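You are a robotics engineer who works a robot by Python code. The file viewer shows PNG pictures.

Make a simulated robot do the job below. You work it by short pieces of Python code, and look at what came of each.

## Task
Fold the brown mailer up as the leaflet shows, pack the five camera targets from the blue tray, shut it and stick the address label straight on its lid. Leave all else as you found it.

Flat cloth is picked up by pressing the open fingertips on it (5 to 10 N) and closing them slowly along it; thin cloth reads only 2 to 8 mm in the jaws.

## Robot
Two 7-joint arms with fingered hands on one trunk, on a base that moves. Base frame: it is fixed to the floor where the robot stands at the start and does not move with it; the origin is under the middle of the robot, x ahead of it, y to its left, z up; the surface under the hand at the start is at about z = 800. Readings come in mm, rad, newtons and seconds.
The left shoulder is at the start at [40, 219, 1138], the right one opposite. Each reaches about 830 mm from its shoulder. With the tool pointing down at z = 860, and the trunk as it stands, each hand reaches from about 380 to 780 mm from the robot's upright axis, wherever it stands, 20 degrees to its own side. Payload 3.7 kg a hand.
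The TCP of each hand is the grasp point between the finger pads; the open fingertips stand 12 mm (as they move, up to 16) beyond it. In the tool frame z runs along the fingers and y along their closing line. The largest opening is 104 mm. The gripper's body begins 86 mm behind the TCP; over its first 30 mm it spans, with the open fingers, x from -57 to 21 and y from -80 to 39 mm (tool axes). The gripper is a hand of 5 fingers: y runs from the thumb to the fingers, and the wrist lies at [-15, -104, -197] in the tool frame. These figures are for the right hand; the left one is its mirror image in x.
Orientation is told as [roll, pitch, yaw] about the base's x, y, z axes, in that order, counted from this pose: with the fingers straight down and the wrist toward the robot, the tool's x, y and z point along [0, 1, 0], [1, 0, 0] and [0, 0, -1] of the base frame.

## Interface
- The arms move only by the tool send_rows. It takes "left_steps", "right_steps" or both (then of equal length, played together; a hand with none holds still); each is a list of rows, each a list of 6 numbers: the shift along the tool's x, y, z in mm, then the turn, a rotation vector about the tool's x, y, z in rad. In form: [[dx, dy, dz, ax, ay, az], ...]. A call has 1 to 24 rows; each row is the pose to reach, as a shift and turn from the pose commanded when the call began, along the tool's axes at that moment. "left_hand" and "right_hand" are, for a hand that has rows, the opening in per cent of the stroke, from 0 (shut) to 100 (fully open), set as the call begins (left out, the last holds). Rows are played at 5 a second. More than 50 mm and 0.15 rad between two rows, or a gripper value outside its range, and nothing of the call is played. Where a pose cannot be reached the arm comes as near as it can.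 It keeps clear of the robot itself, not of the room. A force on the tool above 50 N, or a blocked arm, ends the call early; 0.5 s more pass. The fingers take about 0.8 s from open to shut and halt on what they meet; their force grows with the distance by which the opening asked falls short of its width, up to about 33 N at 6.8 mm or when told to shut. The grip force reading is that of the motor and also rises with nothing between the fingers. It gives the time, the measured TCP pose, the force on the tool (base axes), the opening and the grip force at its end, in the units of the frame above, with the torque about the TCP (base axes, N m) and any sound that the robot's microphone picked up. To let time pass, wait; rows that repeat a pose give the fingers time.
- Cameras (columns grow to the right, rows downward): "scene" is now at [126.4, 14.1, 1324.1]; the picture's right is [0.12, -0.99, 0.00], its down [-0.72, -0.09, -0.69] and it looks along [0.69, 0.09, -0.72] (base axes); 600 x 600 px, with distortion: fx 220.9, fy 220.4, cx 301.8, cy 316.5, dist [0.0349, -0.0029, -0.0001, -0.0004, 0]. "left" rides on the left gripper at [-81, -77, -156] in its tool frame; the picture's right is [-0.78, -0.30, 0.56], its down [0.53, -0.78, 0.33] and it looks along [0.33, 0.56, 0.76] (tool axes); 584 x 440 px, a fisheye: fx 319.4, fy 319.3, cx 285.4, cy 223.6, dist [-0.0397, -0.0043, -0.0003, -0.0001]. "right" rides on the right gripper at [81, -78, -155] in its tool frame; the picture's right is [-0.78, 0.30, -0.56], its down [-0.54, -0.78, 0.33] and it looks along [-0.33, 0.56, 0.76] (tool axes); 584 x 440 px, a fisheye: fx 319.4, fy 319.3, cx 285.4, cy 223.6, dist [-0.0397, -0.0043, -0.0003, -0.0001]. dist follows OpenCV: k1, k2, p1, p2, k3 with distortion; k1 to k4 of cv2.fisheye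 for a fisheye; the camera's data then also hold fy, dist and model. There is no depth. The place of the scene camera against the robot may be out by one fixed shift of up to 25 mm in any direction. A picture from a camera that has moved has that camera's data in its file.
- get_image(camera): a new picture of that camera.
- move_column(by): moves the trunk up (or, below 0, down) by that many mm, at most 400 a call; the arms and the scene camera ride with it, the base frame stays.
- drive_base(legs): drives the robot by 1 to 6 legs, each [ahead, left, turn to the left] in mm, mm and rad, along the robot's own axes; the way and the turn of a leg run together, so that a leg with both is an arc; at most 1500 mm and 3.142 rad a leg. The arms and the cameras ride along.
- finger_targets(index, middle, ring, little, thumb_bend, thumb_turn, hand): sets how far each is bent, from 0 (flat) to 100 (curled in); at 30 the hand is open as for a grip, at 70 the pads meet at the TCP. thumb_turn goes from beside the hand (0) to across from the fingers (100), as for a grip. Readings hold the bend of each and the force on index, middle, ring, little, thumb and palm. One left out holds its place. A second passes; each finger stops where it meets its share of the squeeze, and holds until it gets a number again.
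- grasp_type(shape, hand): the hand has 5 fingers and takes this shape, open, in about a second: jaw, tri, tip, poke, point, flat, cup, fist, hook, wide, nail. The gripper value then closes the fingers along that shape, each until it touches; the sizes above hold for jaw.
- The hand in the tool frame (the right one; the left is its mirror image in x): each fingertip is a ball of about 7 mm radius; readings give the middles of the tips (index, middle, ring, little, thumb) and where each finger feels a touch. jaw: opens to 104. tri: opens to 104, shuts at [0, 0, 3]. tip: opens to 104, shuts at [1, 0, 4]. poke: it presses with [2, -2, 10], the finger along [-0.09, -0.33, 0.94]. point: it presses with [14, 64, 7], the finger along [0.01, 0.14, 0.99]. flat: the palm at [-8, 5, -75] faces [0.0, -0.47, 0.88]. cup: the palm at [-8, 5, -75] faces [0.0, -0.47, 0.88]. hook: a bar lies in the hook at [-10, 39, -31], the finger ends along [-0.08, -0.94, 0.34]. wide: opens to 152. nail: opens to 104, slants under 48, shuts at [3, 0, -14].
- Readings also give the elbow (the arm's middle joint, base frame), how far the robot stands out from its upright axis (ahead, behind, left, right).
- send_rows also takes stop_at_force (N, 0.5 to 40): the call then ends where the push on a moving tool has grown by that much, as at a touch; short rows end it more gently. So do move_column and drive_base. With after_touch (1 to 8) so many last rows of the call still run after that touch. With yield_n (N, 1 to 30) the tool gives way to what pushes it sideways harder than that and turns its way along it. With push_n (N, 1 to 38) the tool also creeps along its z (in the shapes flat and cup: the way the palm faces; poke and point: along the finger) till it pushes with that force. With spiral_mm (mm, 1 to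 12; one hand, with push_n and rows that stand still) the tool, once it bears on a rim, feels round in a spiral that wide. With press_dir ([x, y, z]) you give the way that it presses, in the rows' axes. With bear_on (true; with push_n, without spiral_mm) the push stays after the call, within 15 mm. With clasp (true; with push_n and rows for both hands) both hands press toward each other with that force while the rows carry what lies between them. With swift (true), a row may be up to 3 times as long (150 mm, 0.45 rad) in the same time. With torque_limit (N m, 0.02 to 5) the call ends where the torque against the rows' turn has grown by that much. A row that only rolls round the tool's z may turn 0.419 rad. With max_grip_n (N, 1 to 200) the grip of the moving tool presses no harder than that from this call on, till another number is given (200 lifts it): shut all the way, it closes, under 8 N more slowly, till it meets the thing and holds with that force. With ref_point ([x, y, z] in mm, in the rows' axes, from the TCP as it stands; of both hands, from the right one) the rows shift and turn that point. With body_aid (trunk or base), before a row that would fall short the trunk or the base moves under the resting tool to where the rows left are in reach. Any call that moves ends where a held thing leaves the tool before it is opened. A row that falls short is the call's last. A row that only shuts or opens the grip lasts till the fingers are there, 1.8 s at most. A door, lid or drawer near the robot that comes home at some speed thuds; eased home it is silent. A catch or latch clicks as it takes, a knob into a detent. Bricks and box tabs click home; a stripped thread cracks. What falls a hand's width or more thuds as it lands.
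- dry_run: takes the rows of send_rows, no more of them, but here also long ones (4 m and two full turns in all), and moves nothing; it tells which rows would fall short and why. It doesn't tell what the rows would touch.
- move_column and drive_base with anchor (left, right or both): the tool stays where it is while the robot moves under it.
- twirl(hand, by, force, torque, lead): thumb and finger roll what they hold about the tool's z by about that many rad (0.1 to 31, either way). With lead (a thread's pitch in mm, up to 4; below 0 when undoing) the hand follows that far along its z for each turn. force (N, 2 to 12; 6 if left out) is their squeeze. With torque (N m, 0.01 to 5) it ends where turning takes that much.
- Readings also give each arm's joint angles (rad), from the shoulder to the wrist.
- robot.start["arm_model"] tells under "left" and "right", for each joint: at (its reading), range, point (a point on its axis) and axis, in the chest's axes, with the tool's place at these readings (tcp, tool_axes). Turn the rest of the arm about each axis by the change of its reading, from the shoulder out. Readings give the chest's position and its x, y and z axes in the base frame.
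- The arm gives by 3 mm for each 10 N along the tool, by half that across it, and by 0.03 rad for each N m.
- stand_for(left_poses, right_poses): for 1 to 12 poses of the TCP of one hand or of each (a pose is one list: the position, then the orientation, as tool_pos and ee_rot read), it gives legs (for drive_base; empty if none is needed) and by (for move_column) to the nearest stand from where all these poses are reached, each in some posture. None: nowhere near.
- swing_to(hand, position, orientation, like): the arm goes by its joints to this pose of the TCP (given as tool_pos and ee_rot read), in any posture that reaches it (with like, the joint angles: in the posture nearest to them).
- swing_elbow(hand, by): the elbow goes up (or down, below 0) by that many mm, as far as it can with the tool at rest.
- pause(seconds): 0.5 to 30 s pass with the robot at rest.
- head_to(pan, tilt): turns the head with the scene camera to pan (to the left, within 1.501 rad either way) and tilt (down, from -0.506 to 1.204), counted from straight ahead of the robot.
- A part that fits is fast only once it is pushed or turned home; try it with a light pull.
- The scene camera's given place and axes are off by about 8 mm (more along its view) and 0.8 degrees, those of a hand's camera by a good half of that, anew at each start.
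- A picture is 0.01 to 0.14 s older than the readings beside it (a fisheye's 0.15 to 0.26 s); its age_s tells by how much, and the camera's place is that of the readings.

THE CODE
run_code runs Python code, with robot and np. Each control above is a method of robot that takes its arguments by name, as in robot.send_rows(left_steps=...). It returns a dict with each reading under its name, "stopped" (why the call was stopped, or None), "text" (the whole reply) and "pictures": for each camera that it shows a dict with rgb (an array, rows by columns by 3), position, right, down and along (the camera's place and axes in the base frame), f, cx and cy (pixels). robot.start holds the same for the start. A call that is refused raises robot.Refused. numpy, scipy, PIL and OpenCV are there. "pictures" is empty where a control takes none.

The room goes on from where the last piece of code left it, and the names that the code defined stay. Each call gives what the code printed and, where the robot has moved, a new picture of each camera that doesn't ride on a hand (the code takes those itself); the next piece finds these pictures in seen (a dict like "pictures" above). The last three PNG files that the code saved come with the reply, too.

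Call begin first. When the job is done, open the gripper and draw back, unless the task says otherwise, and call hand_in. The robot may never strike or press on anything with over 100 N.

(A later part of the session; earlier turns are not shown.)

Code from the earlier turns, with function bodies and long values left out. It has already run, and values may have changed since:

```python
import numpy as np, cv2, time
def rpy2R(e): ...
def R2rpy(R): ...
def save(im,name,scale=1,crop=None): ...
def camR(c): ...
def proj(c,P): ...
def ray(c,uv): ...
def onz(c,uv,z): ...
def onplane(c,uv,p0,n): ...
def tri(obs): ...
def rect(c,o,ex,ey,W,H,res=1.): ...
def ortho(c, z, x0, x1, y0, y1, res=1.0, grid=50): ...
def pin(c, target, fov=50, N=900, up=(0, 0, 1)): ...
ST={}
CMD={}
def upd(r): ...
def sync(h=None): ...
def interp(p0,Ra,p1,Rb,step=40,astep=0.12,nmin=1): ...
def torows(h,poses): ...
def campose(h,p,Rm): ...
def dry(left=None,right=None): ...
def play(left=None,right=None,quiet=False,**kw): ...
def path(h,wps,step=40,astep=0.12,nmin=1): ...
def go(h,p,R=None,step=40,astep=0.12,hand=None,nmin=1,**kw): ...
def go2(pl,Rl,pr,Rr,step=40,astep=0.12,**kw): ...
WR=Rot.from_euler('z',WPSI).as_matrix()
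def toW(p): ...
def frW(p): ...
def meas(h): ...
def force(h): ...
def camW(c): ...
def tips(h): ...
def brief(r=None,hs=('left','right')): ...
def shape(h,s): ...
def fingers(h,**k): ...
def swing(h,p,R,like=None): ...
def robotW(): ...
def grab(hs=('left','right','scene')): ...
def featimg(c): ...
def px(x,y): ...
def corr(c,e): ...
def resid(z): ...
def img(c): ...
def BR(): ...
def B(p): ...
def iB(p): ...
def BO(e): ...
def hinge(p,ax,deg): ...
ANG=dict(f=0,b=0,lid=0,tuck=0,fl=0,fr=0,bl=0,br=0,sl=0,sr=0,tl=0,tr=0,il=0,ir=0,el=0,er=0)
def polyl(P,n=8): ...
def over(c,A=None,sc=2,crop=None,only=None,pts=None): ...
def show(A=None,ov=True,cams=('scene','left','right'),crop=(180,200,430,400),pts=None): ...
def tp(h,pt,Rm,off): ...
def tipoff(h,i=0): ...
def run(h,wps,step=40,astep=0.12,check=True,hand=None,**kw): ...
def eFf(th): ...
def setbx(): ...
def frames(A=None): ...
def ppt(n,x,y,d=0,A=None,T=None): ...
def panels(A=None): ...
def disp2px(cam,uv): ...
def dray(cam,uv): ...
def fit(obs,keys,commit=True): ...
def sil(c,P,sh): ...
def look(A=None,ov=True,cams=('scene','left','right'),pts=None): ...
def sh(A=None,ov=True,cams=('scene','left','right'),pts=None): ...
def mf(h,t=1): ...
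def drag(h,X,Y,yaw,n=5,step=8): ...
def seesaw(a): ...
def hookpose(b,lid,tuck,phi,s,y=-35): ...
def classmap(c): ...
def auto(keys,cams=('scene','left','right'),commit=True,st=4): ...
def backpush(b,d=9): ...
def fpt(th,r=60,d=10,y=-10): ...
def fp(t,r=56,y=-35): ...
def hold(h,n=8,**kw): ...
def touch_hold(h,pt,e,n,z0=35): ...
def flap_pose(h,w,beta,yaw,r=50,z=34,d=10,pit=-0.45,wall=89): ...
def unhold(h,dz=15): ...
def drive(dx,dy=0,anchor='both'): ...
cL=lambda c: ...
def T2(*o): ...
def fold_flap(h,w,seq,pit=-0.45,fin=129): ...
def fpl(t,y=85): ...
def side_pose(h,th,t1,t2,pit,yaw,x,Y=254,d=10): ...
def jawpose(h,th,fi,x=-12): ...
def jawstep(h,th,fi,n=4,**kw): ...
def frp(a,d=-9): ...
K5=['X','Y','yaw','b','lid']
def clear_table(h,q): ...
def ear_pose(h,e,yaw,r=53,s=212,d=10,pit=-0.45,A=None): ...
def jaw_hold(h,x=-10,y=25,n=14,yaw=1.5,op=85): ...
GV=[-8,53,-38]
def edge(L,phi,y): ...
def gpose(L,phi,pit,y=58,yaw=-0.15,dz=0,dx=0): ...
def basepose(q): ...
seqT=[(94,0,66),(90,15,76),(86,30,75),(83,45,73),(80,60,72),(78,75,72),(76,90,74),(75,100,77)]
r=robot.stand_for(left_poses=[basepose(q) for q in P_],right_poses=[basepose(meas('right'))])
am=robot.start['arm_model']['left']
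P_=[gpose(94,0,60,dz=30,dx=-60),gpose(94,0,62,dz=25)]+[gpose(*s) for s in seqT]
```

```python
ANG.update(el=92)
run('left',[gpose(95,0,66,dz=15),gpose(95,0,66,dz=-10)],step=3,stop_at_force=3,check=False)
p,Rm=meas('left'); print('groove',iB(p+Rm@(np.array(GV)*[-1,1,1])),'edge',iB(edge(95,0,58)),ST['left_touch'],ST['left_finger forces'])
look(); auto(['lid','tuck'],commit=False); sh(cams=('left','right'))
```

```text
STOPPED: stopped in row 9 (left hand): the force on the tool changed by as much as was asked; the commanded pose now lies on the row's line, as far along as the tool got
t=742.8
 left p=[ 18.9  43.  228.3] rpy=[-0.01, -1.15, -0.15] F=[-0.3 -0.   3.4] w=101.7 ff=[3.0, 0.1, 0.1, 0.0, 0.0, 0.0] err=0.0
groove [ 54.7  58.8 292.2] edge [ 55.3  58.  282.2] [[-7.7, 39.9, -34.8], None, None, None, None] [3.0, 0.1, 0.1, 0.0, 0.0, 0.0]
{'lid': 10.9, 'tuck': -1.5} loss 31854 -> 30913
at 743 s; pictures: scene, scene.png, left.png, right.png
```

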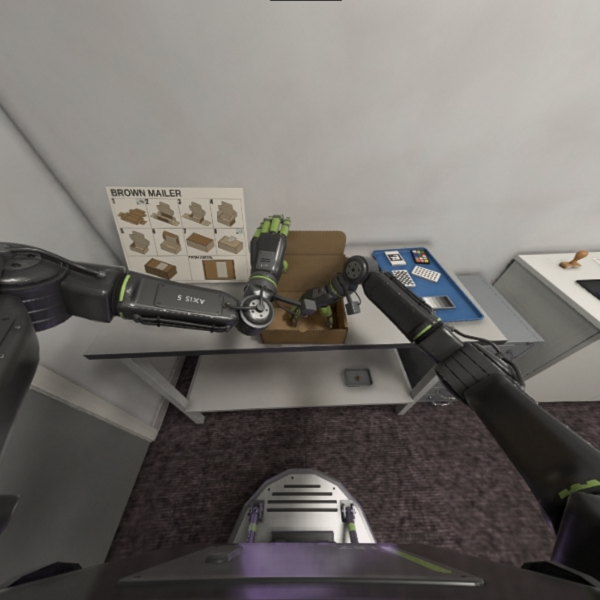

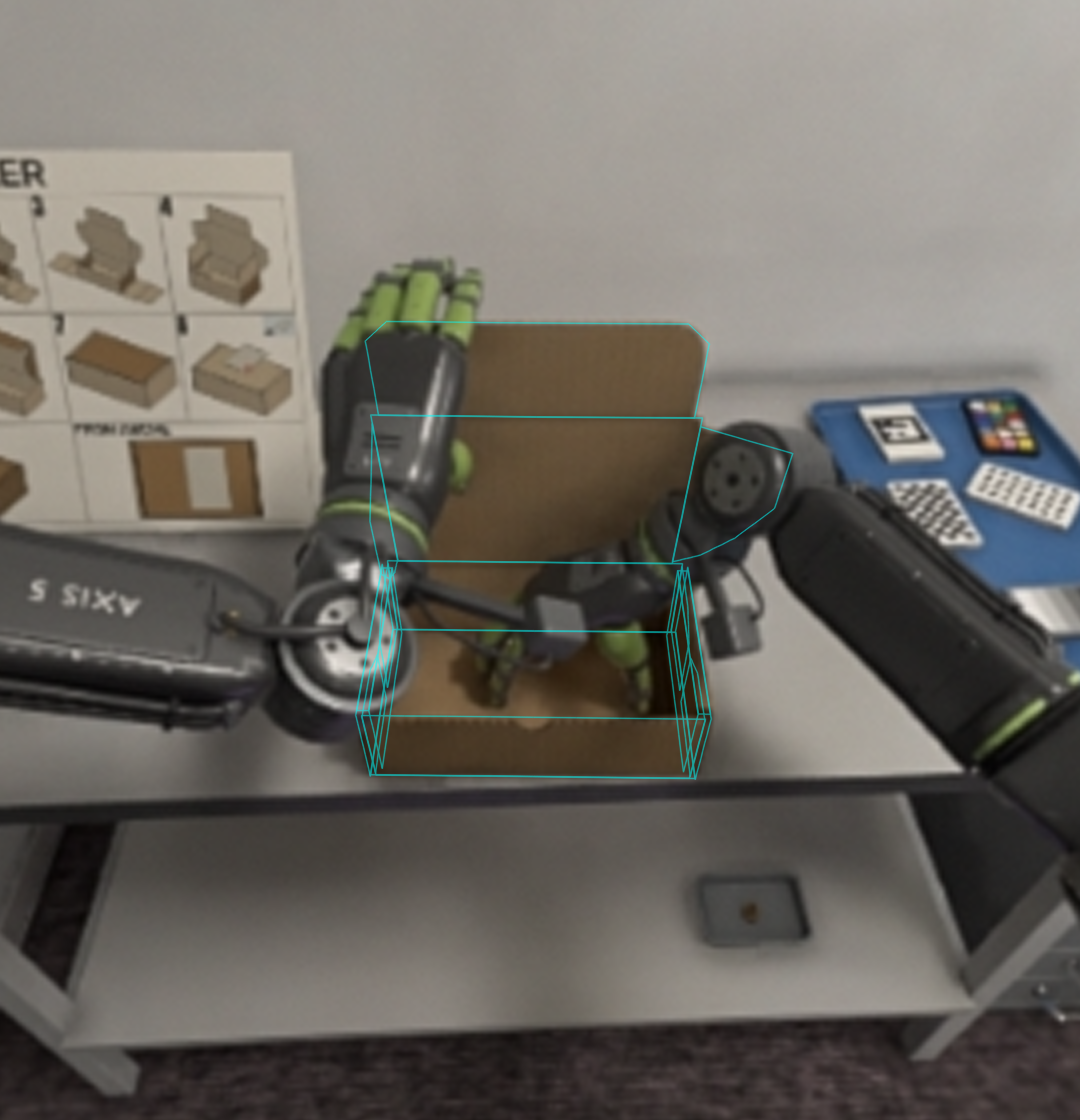

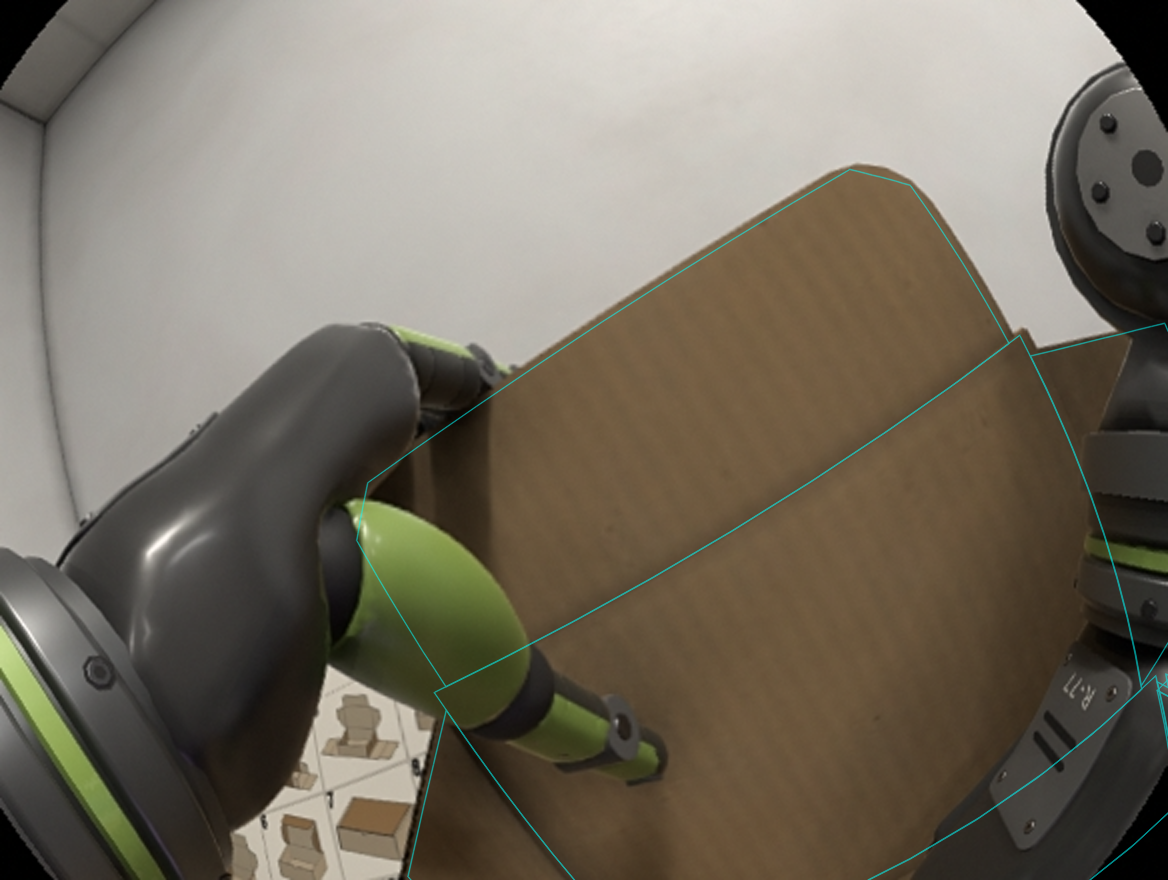

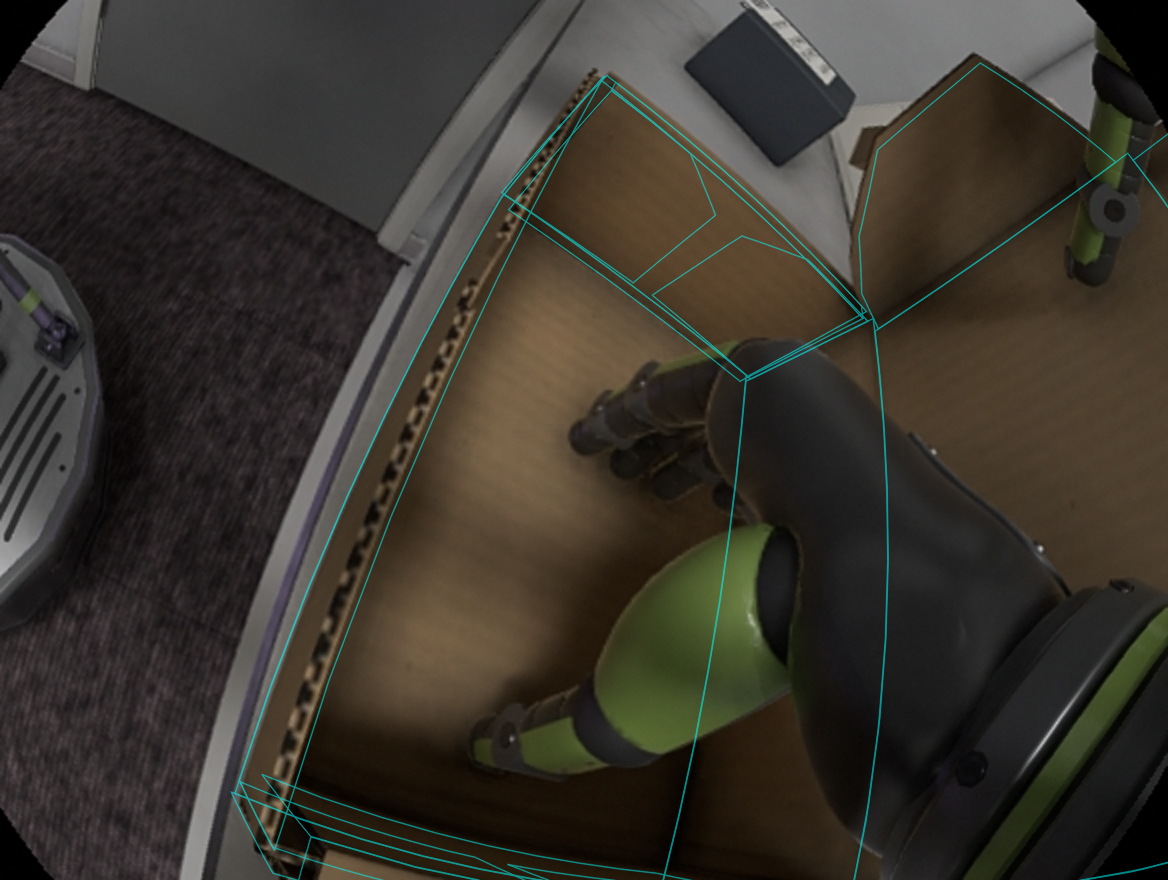

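```python
sync('left'); go('left',CMD['left'][0]+[0,0,16],quiet=True)
play(left=[CMD['left']]*3,left_hand=68,quiet=True); print(ST['left_fingertips'])
GV=[7.7,32,-33]
def gpose(L,phi,pit,y=44,yaw=-0.15,dz=0,dx=0):
    return tp('left',edge(L,phi,y)+[dx,0,dz],BO([0,-np.radians(pit),yaw]),GV)
run('left',[gpose(96,0,64,dz=8),gpose(96,0,64,dz=-10)],step=3,stop_at_force=3,check=False)
def gstate():
    p,Rm=meas('left'); t=ST['left_touch']
    print('F',force('left').round(1),ST['left_finger forces'],'touch',t,'B',[iB(p+Rm@np.array(x)).round(0).tolist() for x in t if x is not None],'thumb',iB(tips('left')[4]).round(0))
gstate(); print(iB(edge(96,0,44)))
```

```text
[[-5.9, 42.1, 4.0], [11.4, 42.2, 4.4], [28.4, 44.2, 0.4], [42.8, 44.5, -12.9], [0.5, -43.8, 3.4]]
STOPPED: stopped in row 8 (left hand): the force on the tool changed by as much as was asked; the commanded pose now lies on the row's line, as far along as the tool got
t=747.7
 left p=[ 20.6  42.4 231. ] rpy=[0.02, -1.12, -0.18] F=[-1.3  2.6  3.9] w=72.4 ff=[0.1, 0.0, 0.1, 3.0, 1.3, 0.1] err=0.0
F [-1.3  2.6  3.9] [0.1, 0.0, 0.1, 3.0, 1.3, 0.1] touch [None, None, None, [42.1, 28.6, -37.2], [1.2, -40.1, 8.7]] B [[54.0, 93.0, 273.0], [59.0, 51.0, 191.0]] thumb [ 52.  51. 190.]
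[ 51.7  44.  281.9]
at 748 s; pictures: scene
```

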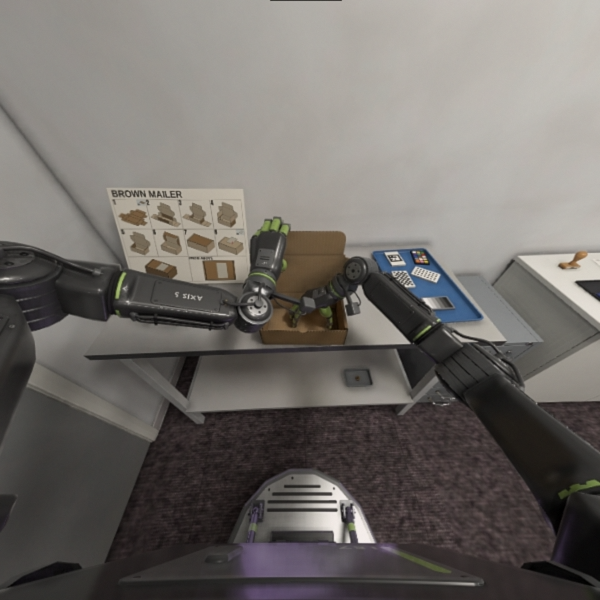

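```python
fingers('left',little=5); gstate()
sync('left')
run('left',[gpose(96,0,64,dz=-10)],step=2,stop_at_force=3,check=False,quiet=True); gstate()
look(); auto(['lid','tuck'],commit=False); sh(cams=('left','right'))
```

```text
F [-1.2  1.2  1.7] [1.4, 0.1, 0.1, 0.0, 0.8, 0.0] touch [[-9.2, 40.6, -35.3], None, None, None, [0.2, -40.3, 10.2]] B [[52.0, 41.0, 281.0], [59.0, 50.0, 188.0]] thumb [ 52.  50. 188.]
F [-0.8 -0.6  2.4] [1.9, 0.0, 0.0, 0.1, 1.1, 0.1] touch [[-8.8, 39.9, -35.1], None, None, None, [1.6, -40.7, 8.8]] B [[54.0, 43.0, 281.0], [59.0, 52.0, 189.0]] thumb [ 53.  51. 189.]
{'lid': 9.4, 'tuck': -3.0} loss 30872 -> 30717
at 750 s; pictures: scene, scene.png, left.png, right.png
```

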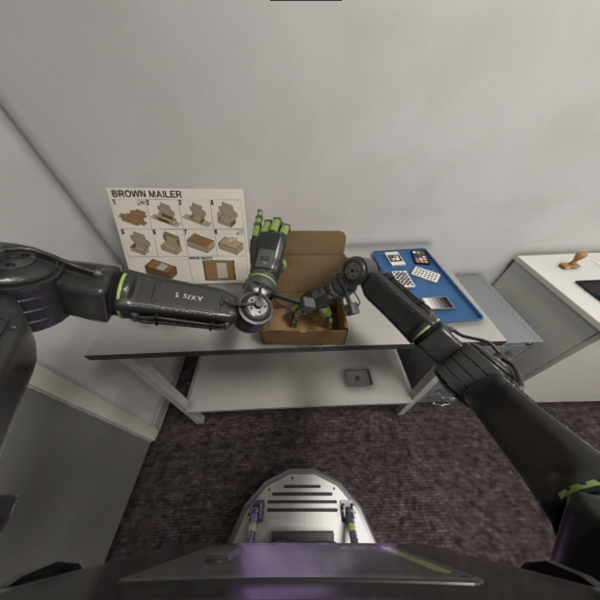

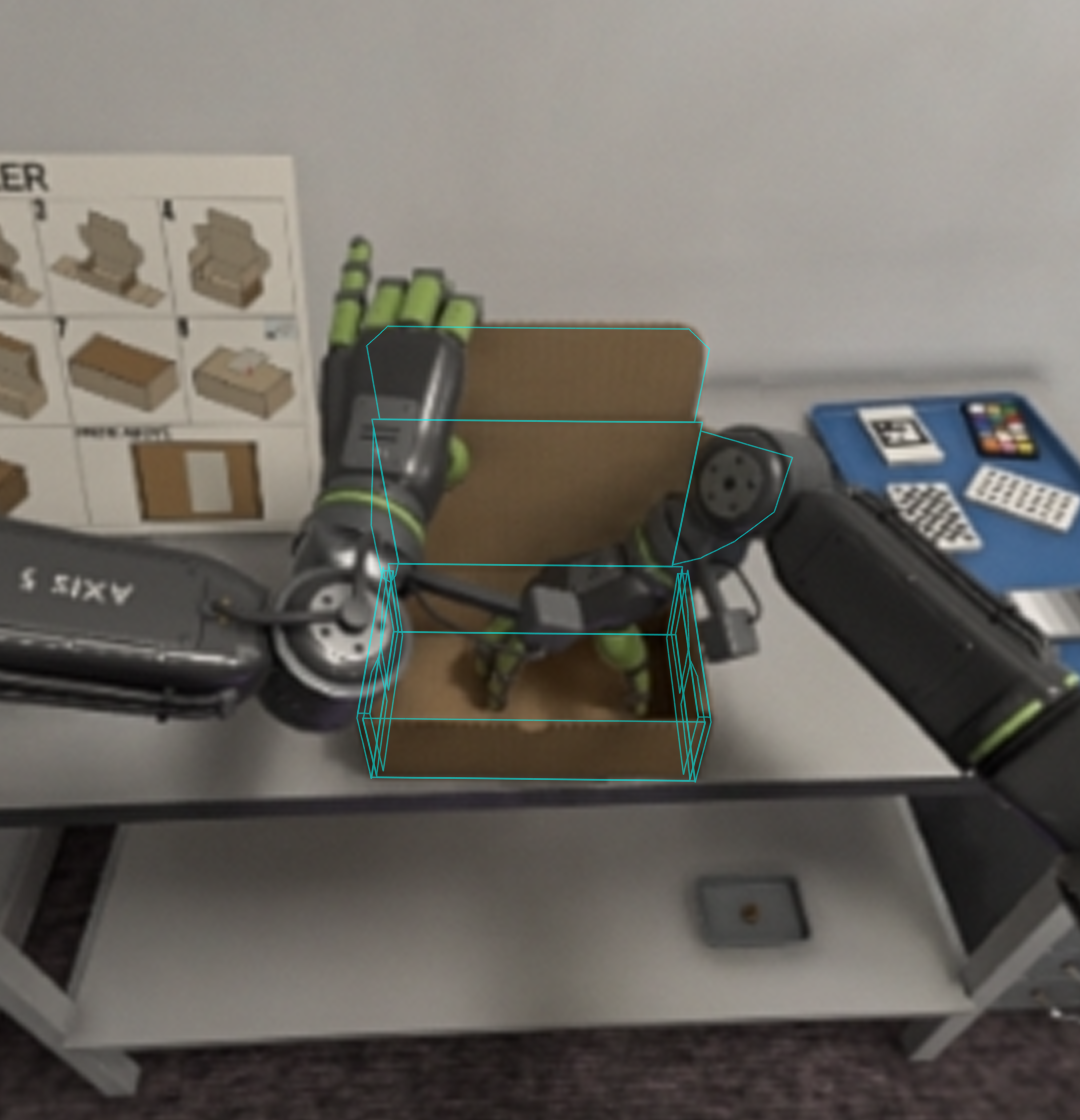

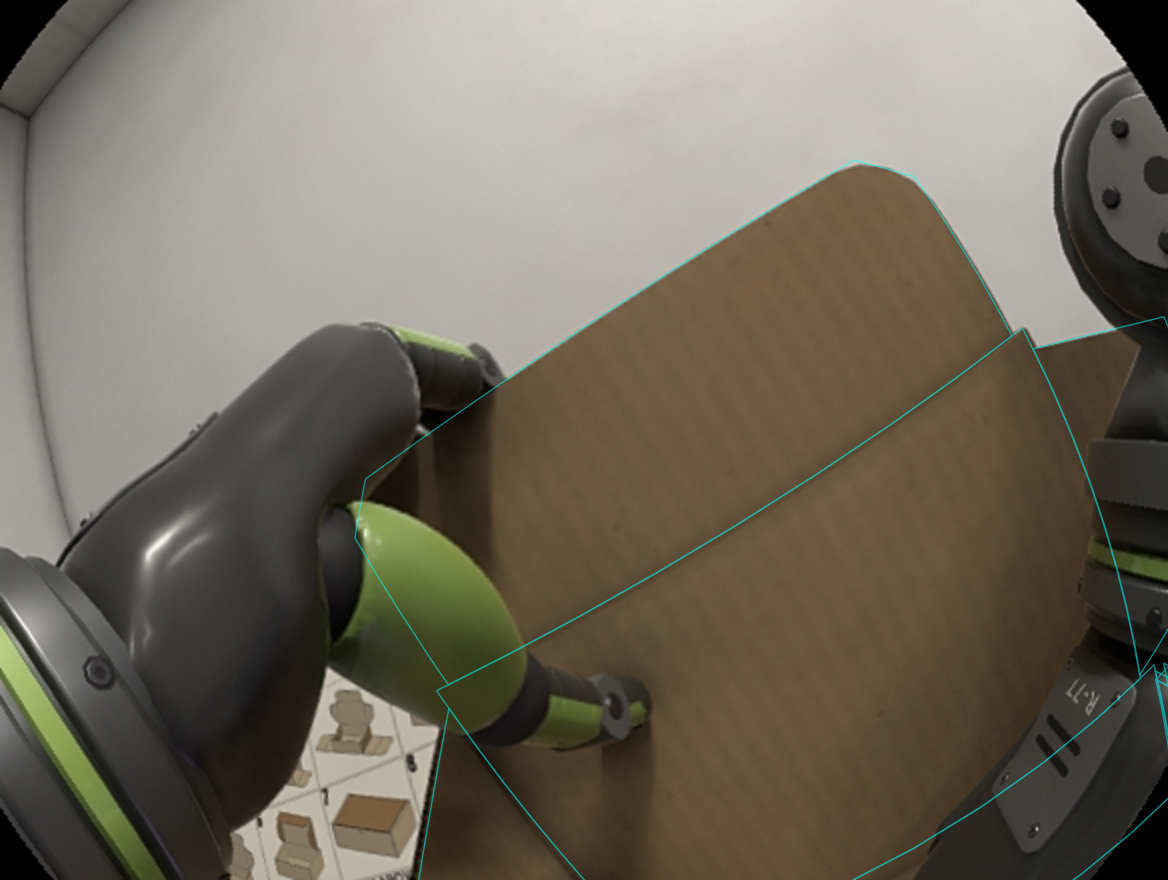

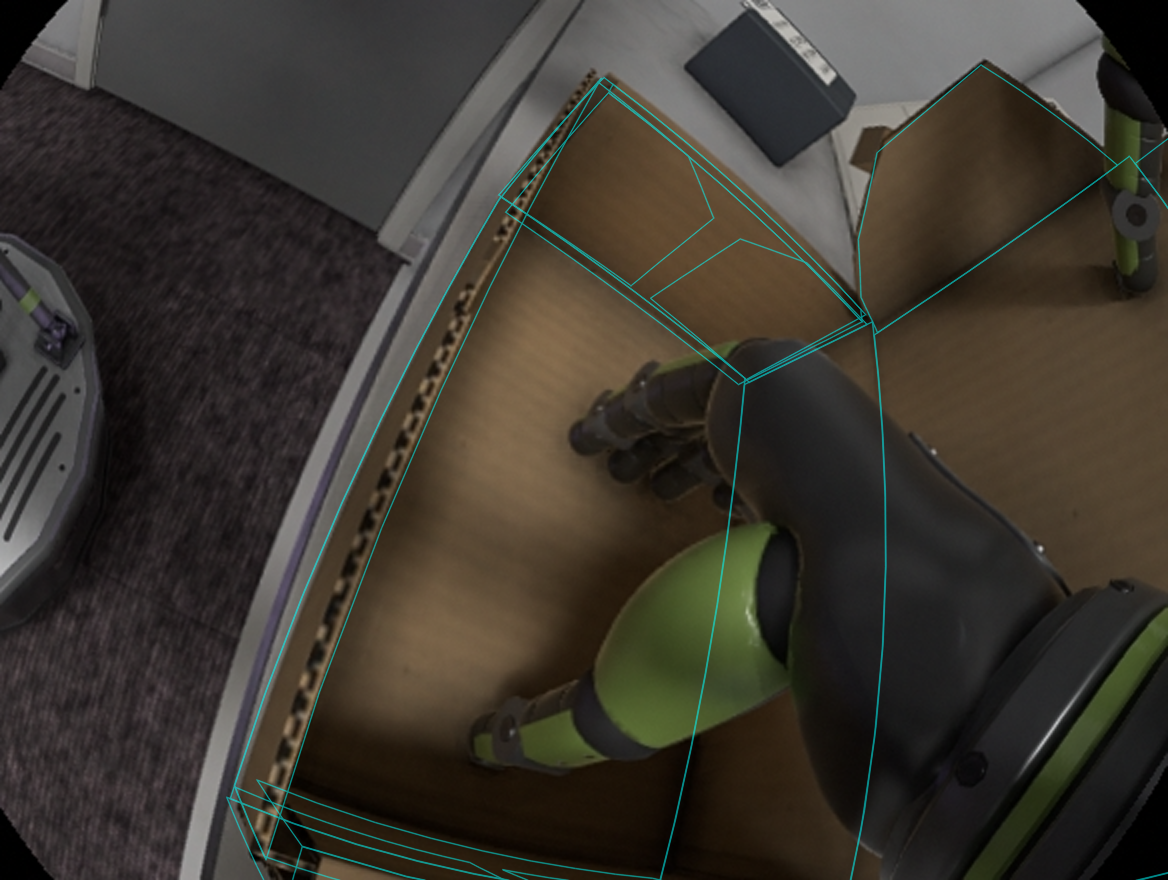

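```python
GV=[8.5,40,-35]
def gpose(L,phi,pit,y=43,yaw=-0.15,dz=0,dx=0):
    return tp('left',edge(L,phi,y)+[dx,0,dz],BO([0,-np.radians(pit),yaw]),GV)
for s in ((95,3,66),(92,12,70),(89,22,73)):
    run('left',[gpose(*s,dz=-3)],step=2,astep=0.03,stop_at_force=10,check=False,quiet=True); gstate()
    if ST['stopped']: break
ANG.update(lid=1.5,tuck=20)
look(); auto(['lid','tuck']); sh(cams=('left','right'))
```

```text
F [-1.7 -0.9  2.6] [2.5, 0.0, 0.0, 0.0, 1.9, 0.0] touch [[-8.7, 41.2, -34.6], None, None, None, [0.2, -41.4, 9.0]] B [[53.0, 43.0, 281.0], [60.0, 51.0, 188.0]] thumb [ 54.  51. 188.]
F [-1.6  0.6  4.6] [3.5, 0.0, 0.1, 0.0, 3.9, 0.1] touch [[-8.1, 41.3, -33.9], None, None, None, [1.9, -42.9, 8.5]] B [[53.0, 43.0, 280.0], [64.0, 51.0, 186.0]] thumb [ 58.  50. 186.]
F [-2.3  0.5  5.7] [4.0, 0.0, 0.0, 0.0, 4.9, 0.0] touch [[-8.6, 42.0, -32.8], None, None, None, [4.4, -45.1, 9.9]] B [[55.0, 42.0, 278.0], [71.0, 52.0, 182.0]] thumb [ 64.  50. 186.]
{'lid': 3.0, 'tuck': 17.5} loss 31772 -> 31094
at 753 s; pictures: scene, scene.png, left.png, right.png
```

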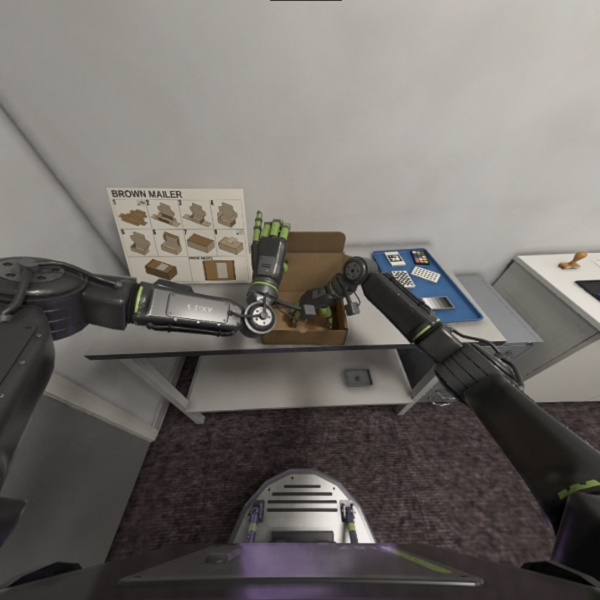

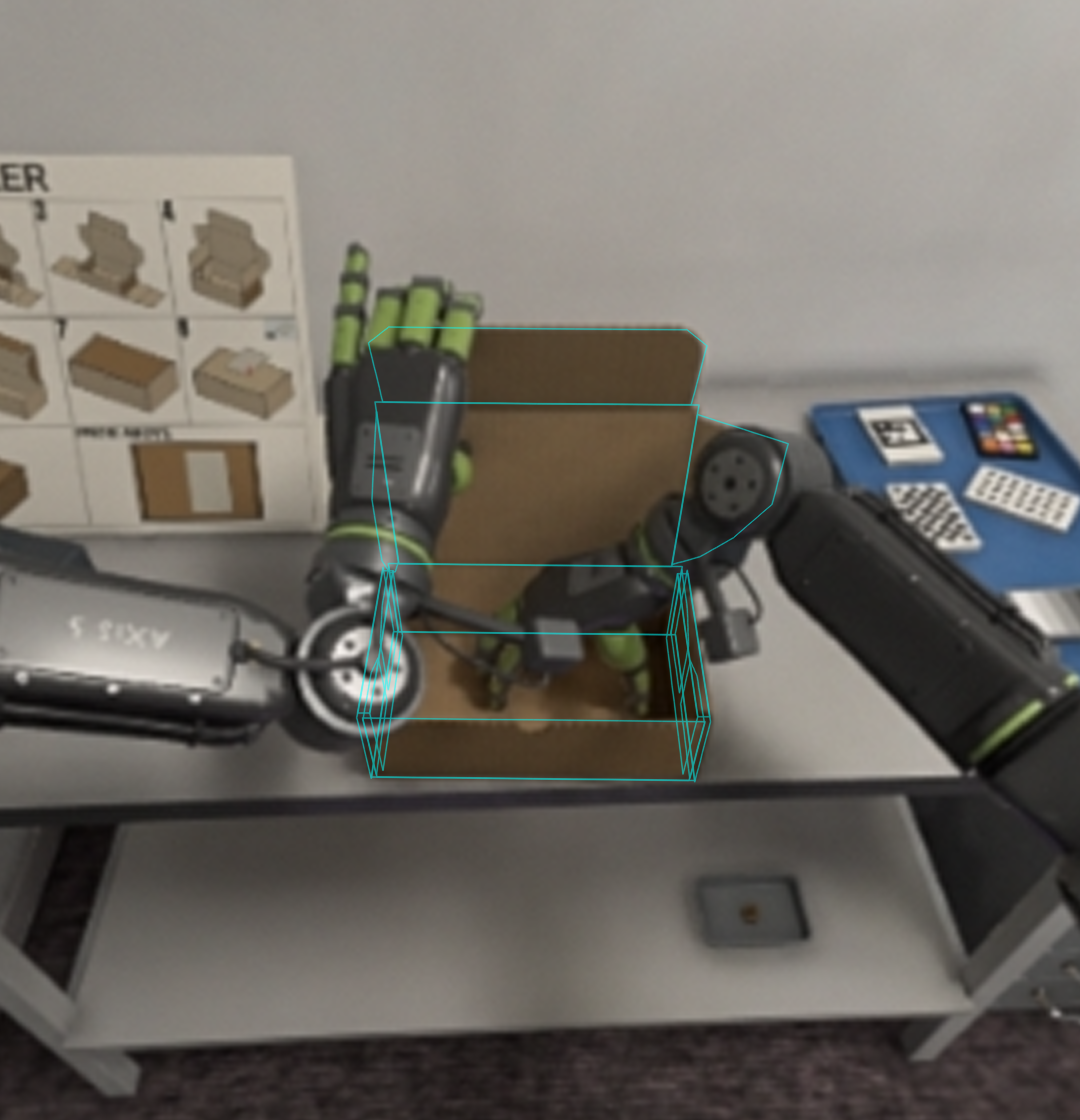

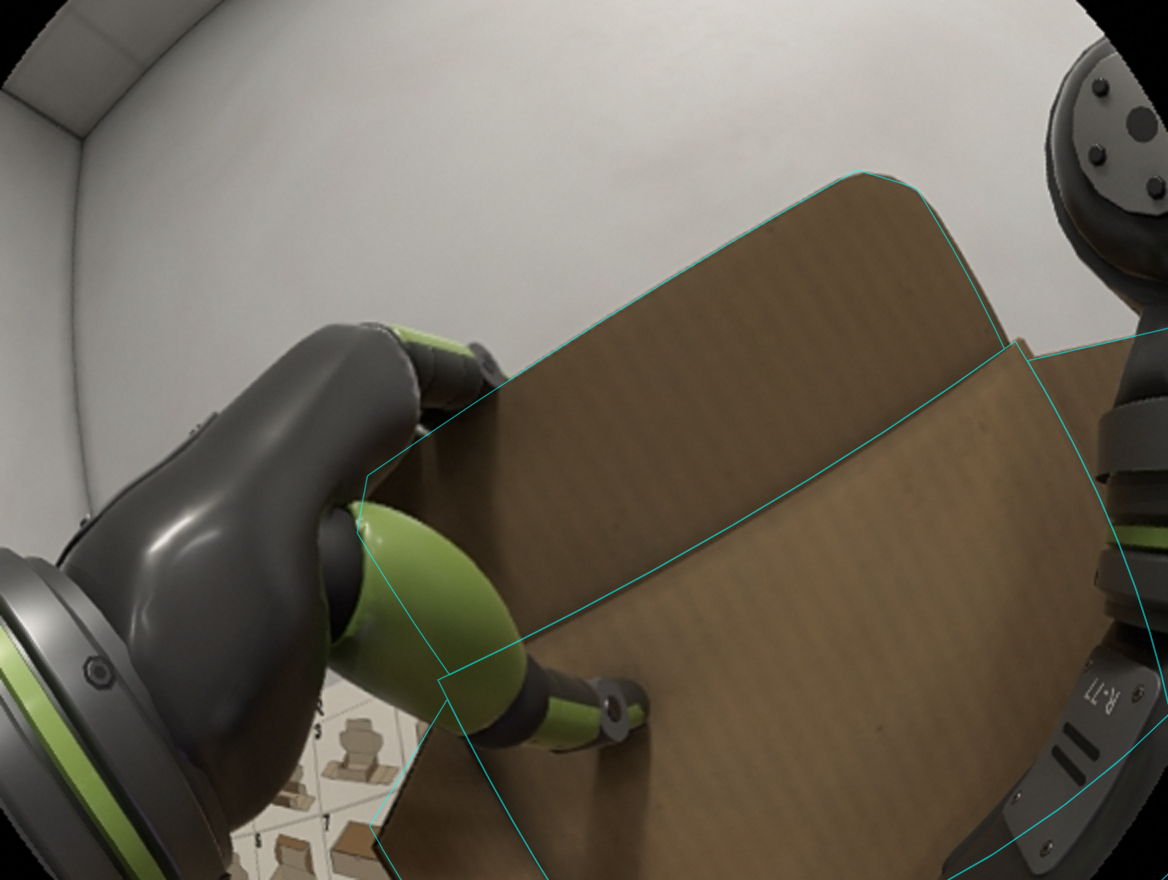

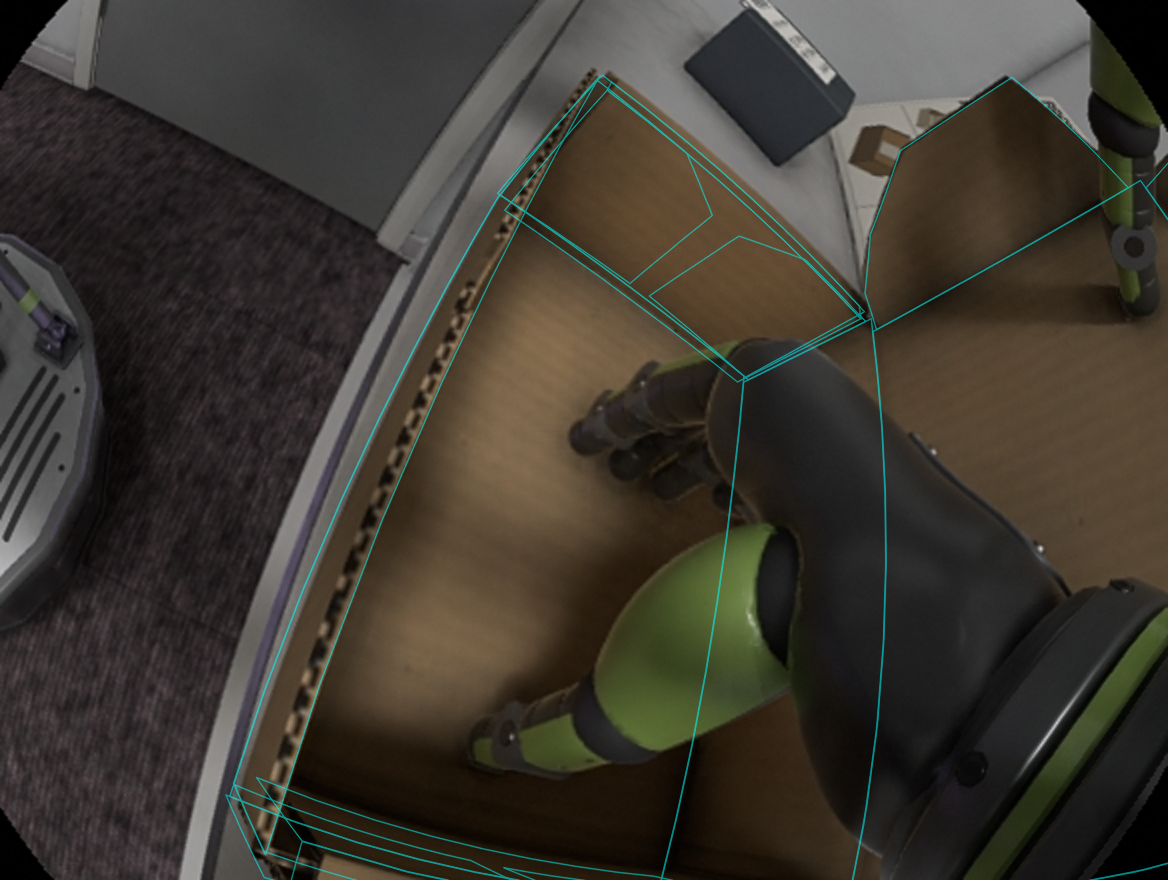

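```python
for s in ((86,33,75),(83,45,75),(80,60,74),(78,75,74)):
    run('left',[gpose(*s,dz=-4)],step=2.5,astep=0.03,stop_at_force=10,check=False,quiet=True); gstate()
    if ST['stopped']: break
ANG.update(lid=-10,tuck=75)
look(); auto(['lid','tuck']); sh(cams=('left','right'))
```

```text
F [-2.5  0.2  8.4] [6.9, 0.1, 0.0, 0.1, 4.5, 0.0] touch [[-9.4, 42.7, -33.4], None, None, None, [4.9, -45.9, 11.3]] B [[52.0, 42.0, 277.0], [73.0, 53.0, 179.0]] thumb [ 65.  49. 183.]
F [-1.9  0.6 12.7] [12.9, 0.1, 0.1, 0.0, 1.1, 0.0] touch [[-8.9, 45.6, -35.4], None, None, None, [1.6, -42.3, 9.7]] B [[50.0, 42.0, 276.0], [72.0, 49.0, 180.0]] thumb [ 66.  49. 180.]
STOPPED: stopped in row 4 (left hand): the held thing left the tool; the commanded pose is now the measured one
F [-2.5 -0.2  8.4] [8.6, 0.0, 0.0, 0.1, 1.3, 0.0] touch [[-8.9, 43.9, -34.8], None, None, None, [1.9, -41.6, 10.2]] B [[47.0, 43.0, 276.0], [70.0, 49.0, 182.0]] thumb [ 63.  48. 182.]
{'lid': 3.5, 'tuck': 20.0} loss 49735 -> 31219
at 756 s; pictures: scene, scene.png, left.png, right.png
```

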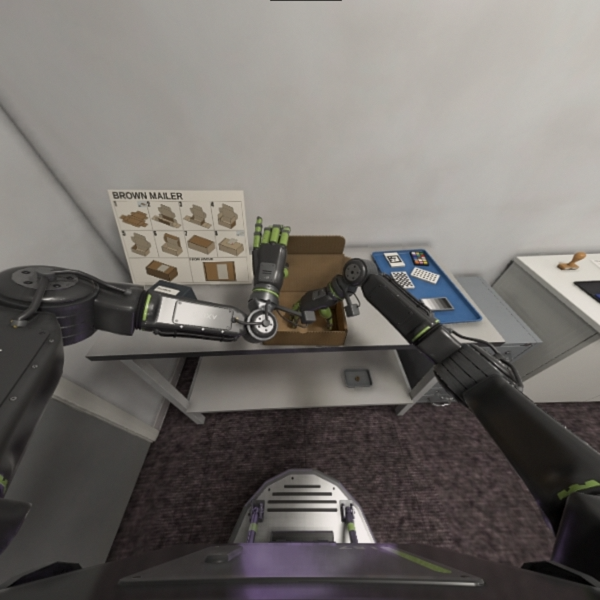

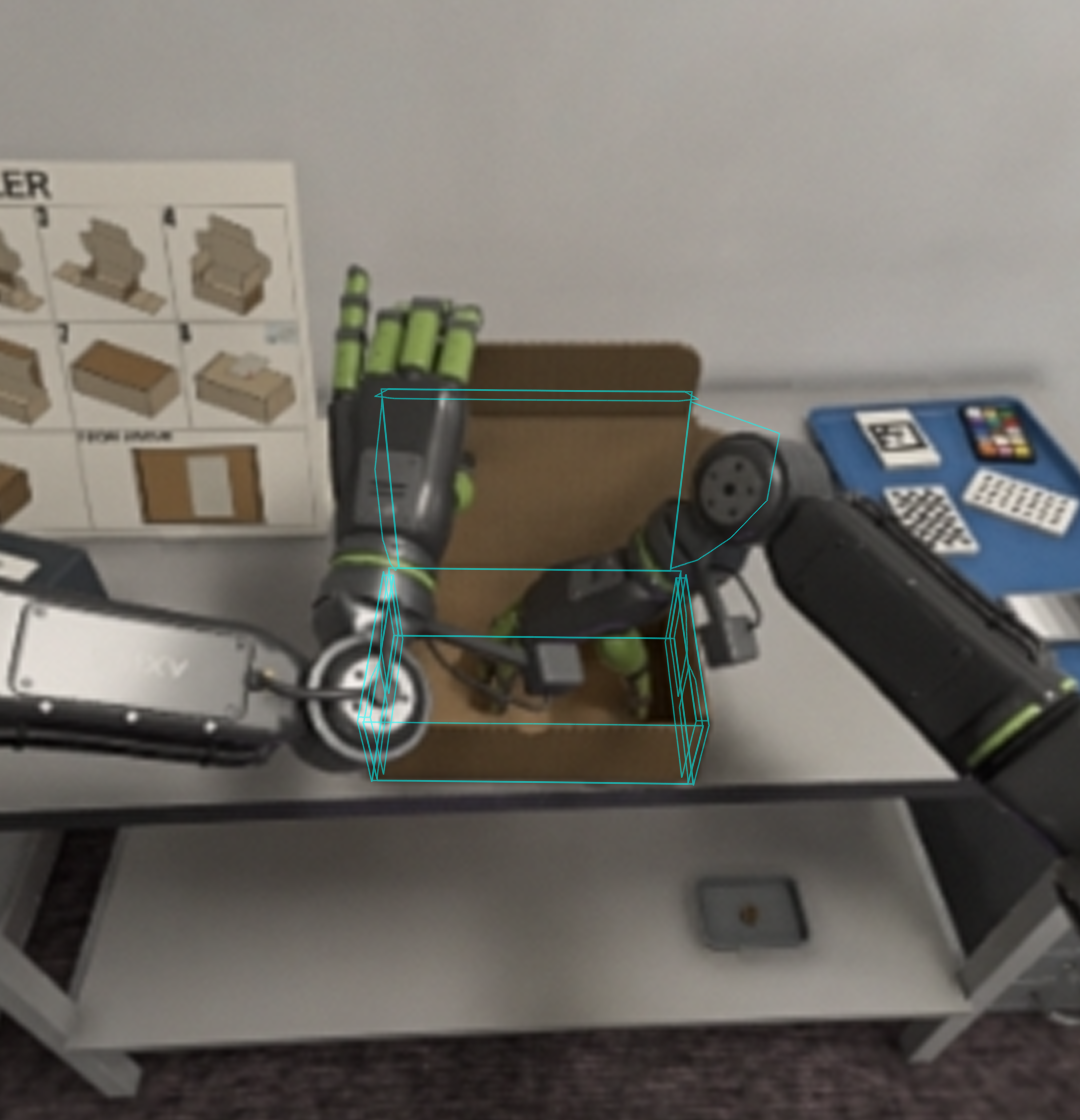

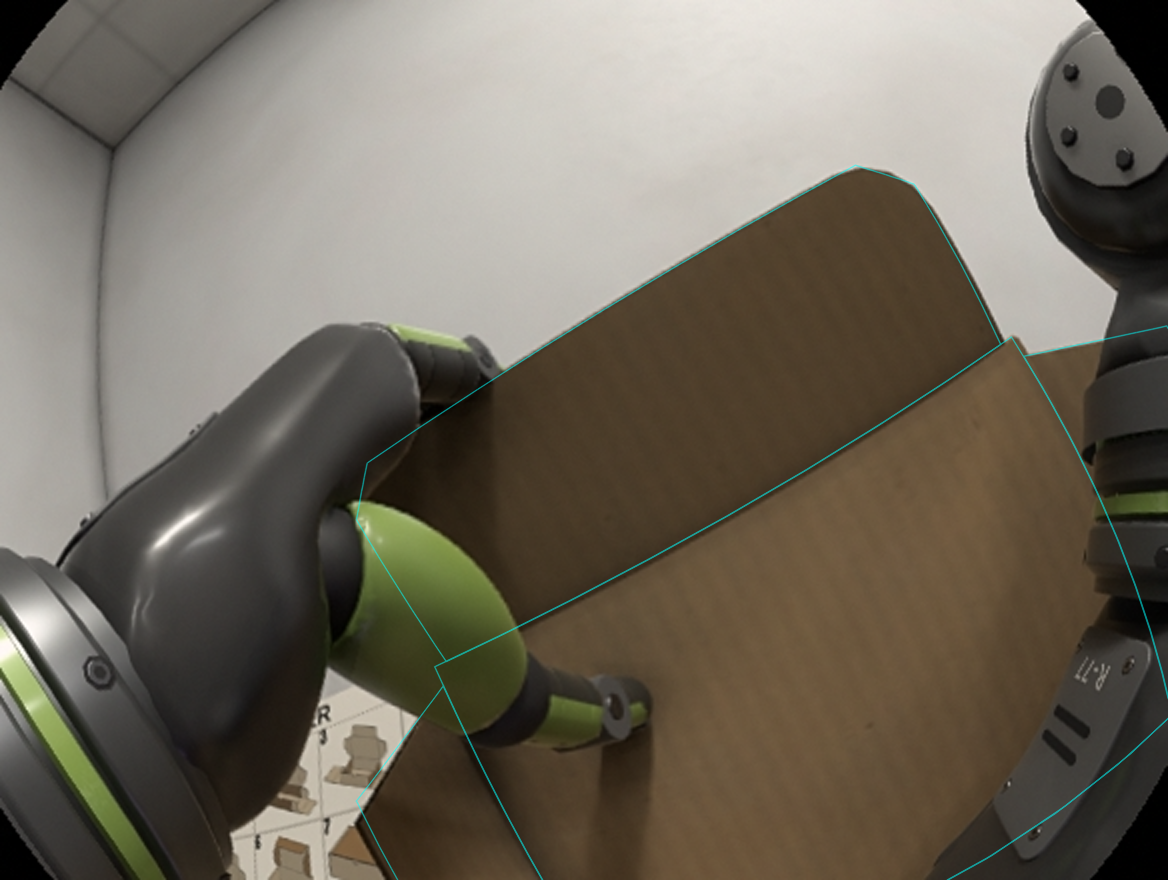

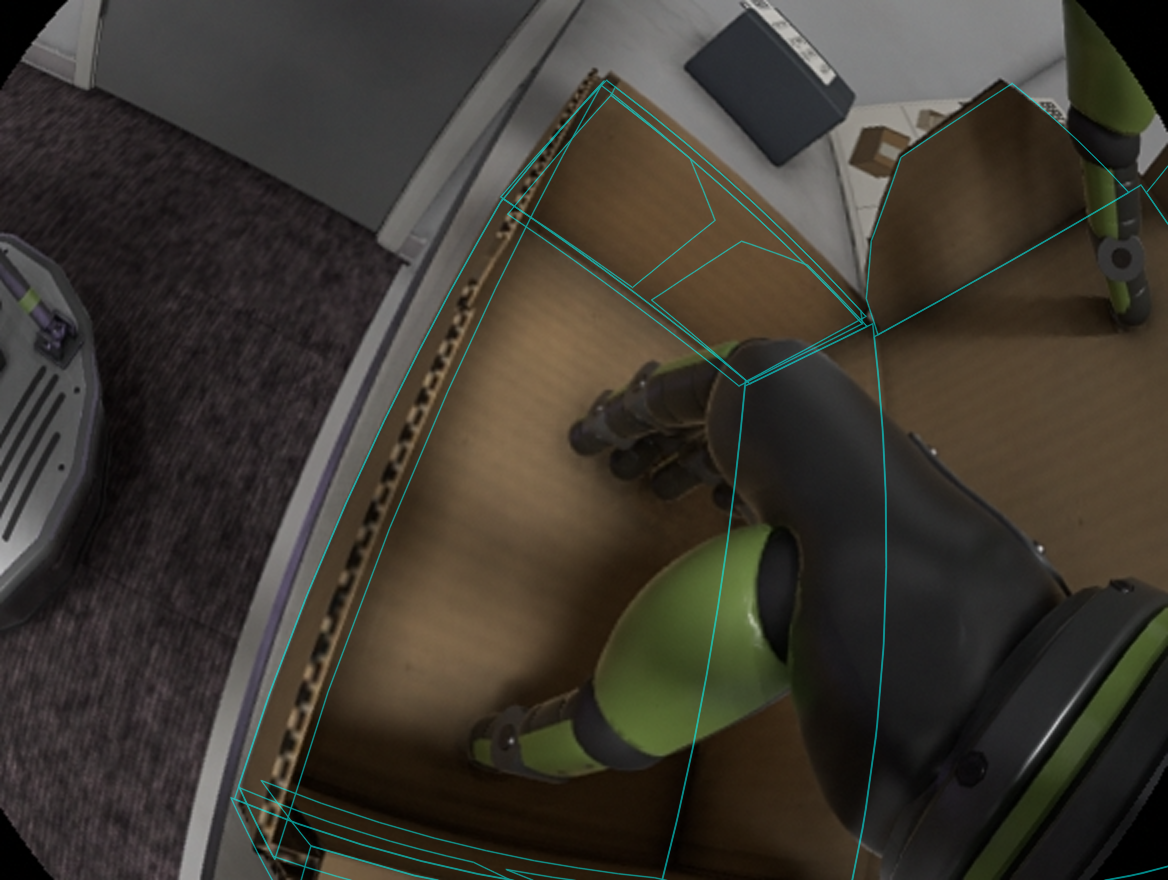

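```python
for s in ((85,38,77),(83,45,77),(81,55,76),(79,65,75),(78,75,75)):
    for k in range(2):
        run('left',[gpose(*s,dz=-4)],step=2.5,astep=0.03,stop_at_force=12,check=False,quiet=True)
        if not ST['stopped'] or 'held thing' not in ST['stopped']: break
    gstate()
    if ST['stopped'] and 'held thing' not in ST['stopped']: break
ANG.update(lid=-10,tuck=75)
look(); auto(['lid','tuck']); sh()
```

```text
F [-2.5  0.7 11.2] [11.2, 0.0, 0.1, 0.0, 2.4, 0.0] touch [[-9.5, 44.1, -35.1], None, None, None, [3.4, -45.8, 11.4]] B [[48.0, 42.0, 274.0], [75.0, 51.0, 176.0]] thumb [ 67.  49. 180.]
STOPPED: stopped in row 2 (left hand): the held thing left the tool; the commanded pose is now the measured one
STOPPED: stopped in row 3 (left hand): the held thing left the tool; the commanded pose is now the measured one
F [-1.8  0.6  6.4] [7.2, 0.0, 0.1, 0.1, 1.3, 0.1] touch [[-9.0, 42.4, -35.2], None, None, None, [3.6, -45.8, 11.0]] B [[49.0, 42.0, 274.0], [76.0, 49.0, 178.0]] thumb [ 68.  47. 182.]
STOPPED: stopped in row 4 (left hand): the held thing left the tool; the commanded pose is now the measured one
STOPPED: stopped in row 4 (left hand): the held thing left the tool; the commanded pose is now the measured one
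F [-2.1 -0.9  6.5] [6.4, 0.0, 0.0, 0.0, 0.9, 0.1] touch [[-9.0, 43.5, -34.8], None, None, None, [2.5, -44.3, 11.4]] B [[47.0, 42.0, 276.0], [74.0, 49.0, 180.0]] thumb [ 66.  47. 183.]
STOPPED: stopped in row 4 (left hand): the held thing left the tool; the commanded pose is now the measured one
STOPPED: stopped in row 4 (left hand): the held thing left the tool; the commanded pose is now the measured one
F [-0.9 -0.3  5.5] [5.9, 0.1, 0.0, 0.0, 0.6, 0.1] touch [[-8.6, 43.2, -34.8], None, None, None, [0.5, -42.1, 11.0]] B [[46.0, 43.0, 275.0], [72.0, 47.0, 182.0]] thumb [ 64.  47. 183.]
STOPPED: stopped in row 4 (left hand): the held thing left the tool; the commanded pose is now the measured one
STOPPED: stopped in row 4 (left hand): the held thing left the tool; the commanded pose is now the measured one
F [-1.3 -0.1  4.6] [5.5, 0.1, 0.1, 0.0, 0.3, 0.0] touch [[-8.7, 41.7, -34.2], None, None, None, [1.3, -42.0, 11.9]] B [[46.0, 43.0, 275.0], [73.0, 48.0, 182.0]] thumb [ 64.  48. 183.]
{'lid': 2.5, 'tuck': 26.0} loss 49451 -> 32102
at 767 s; pictures: scene, scene.png, left.png, right.png
```

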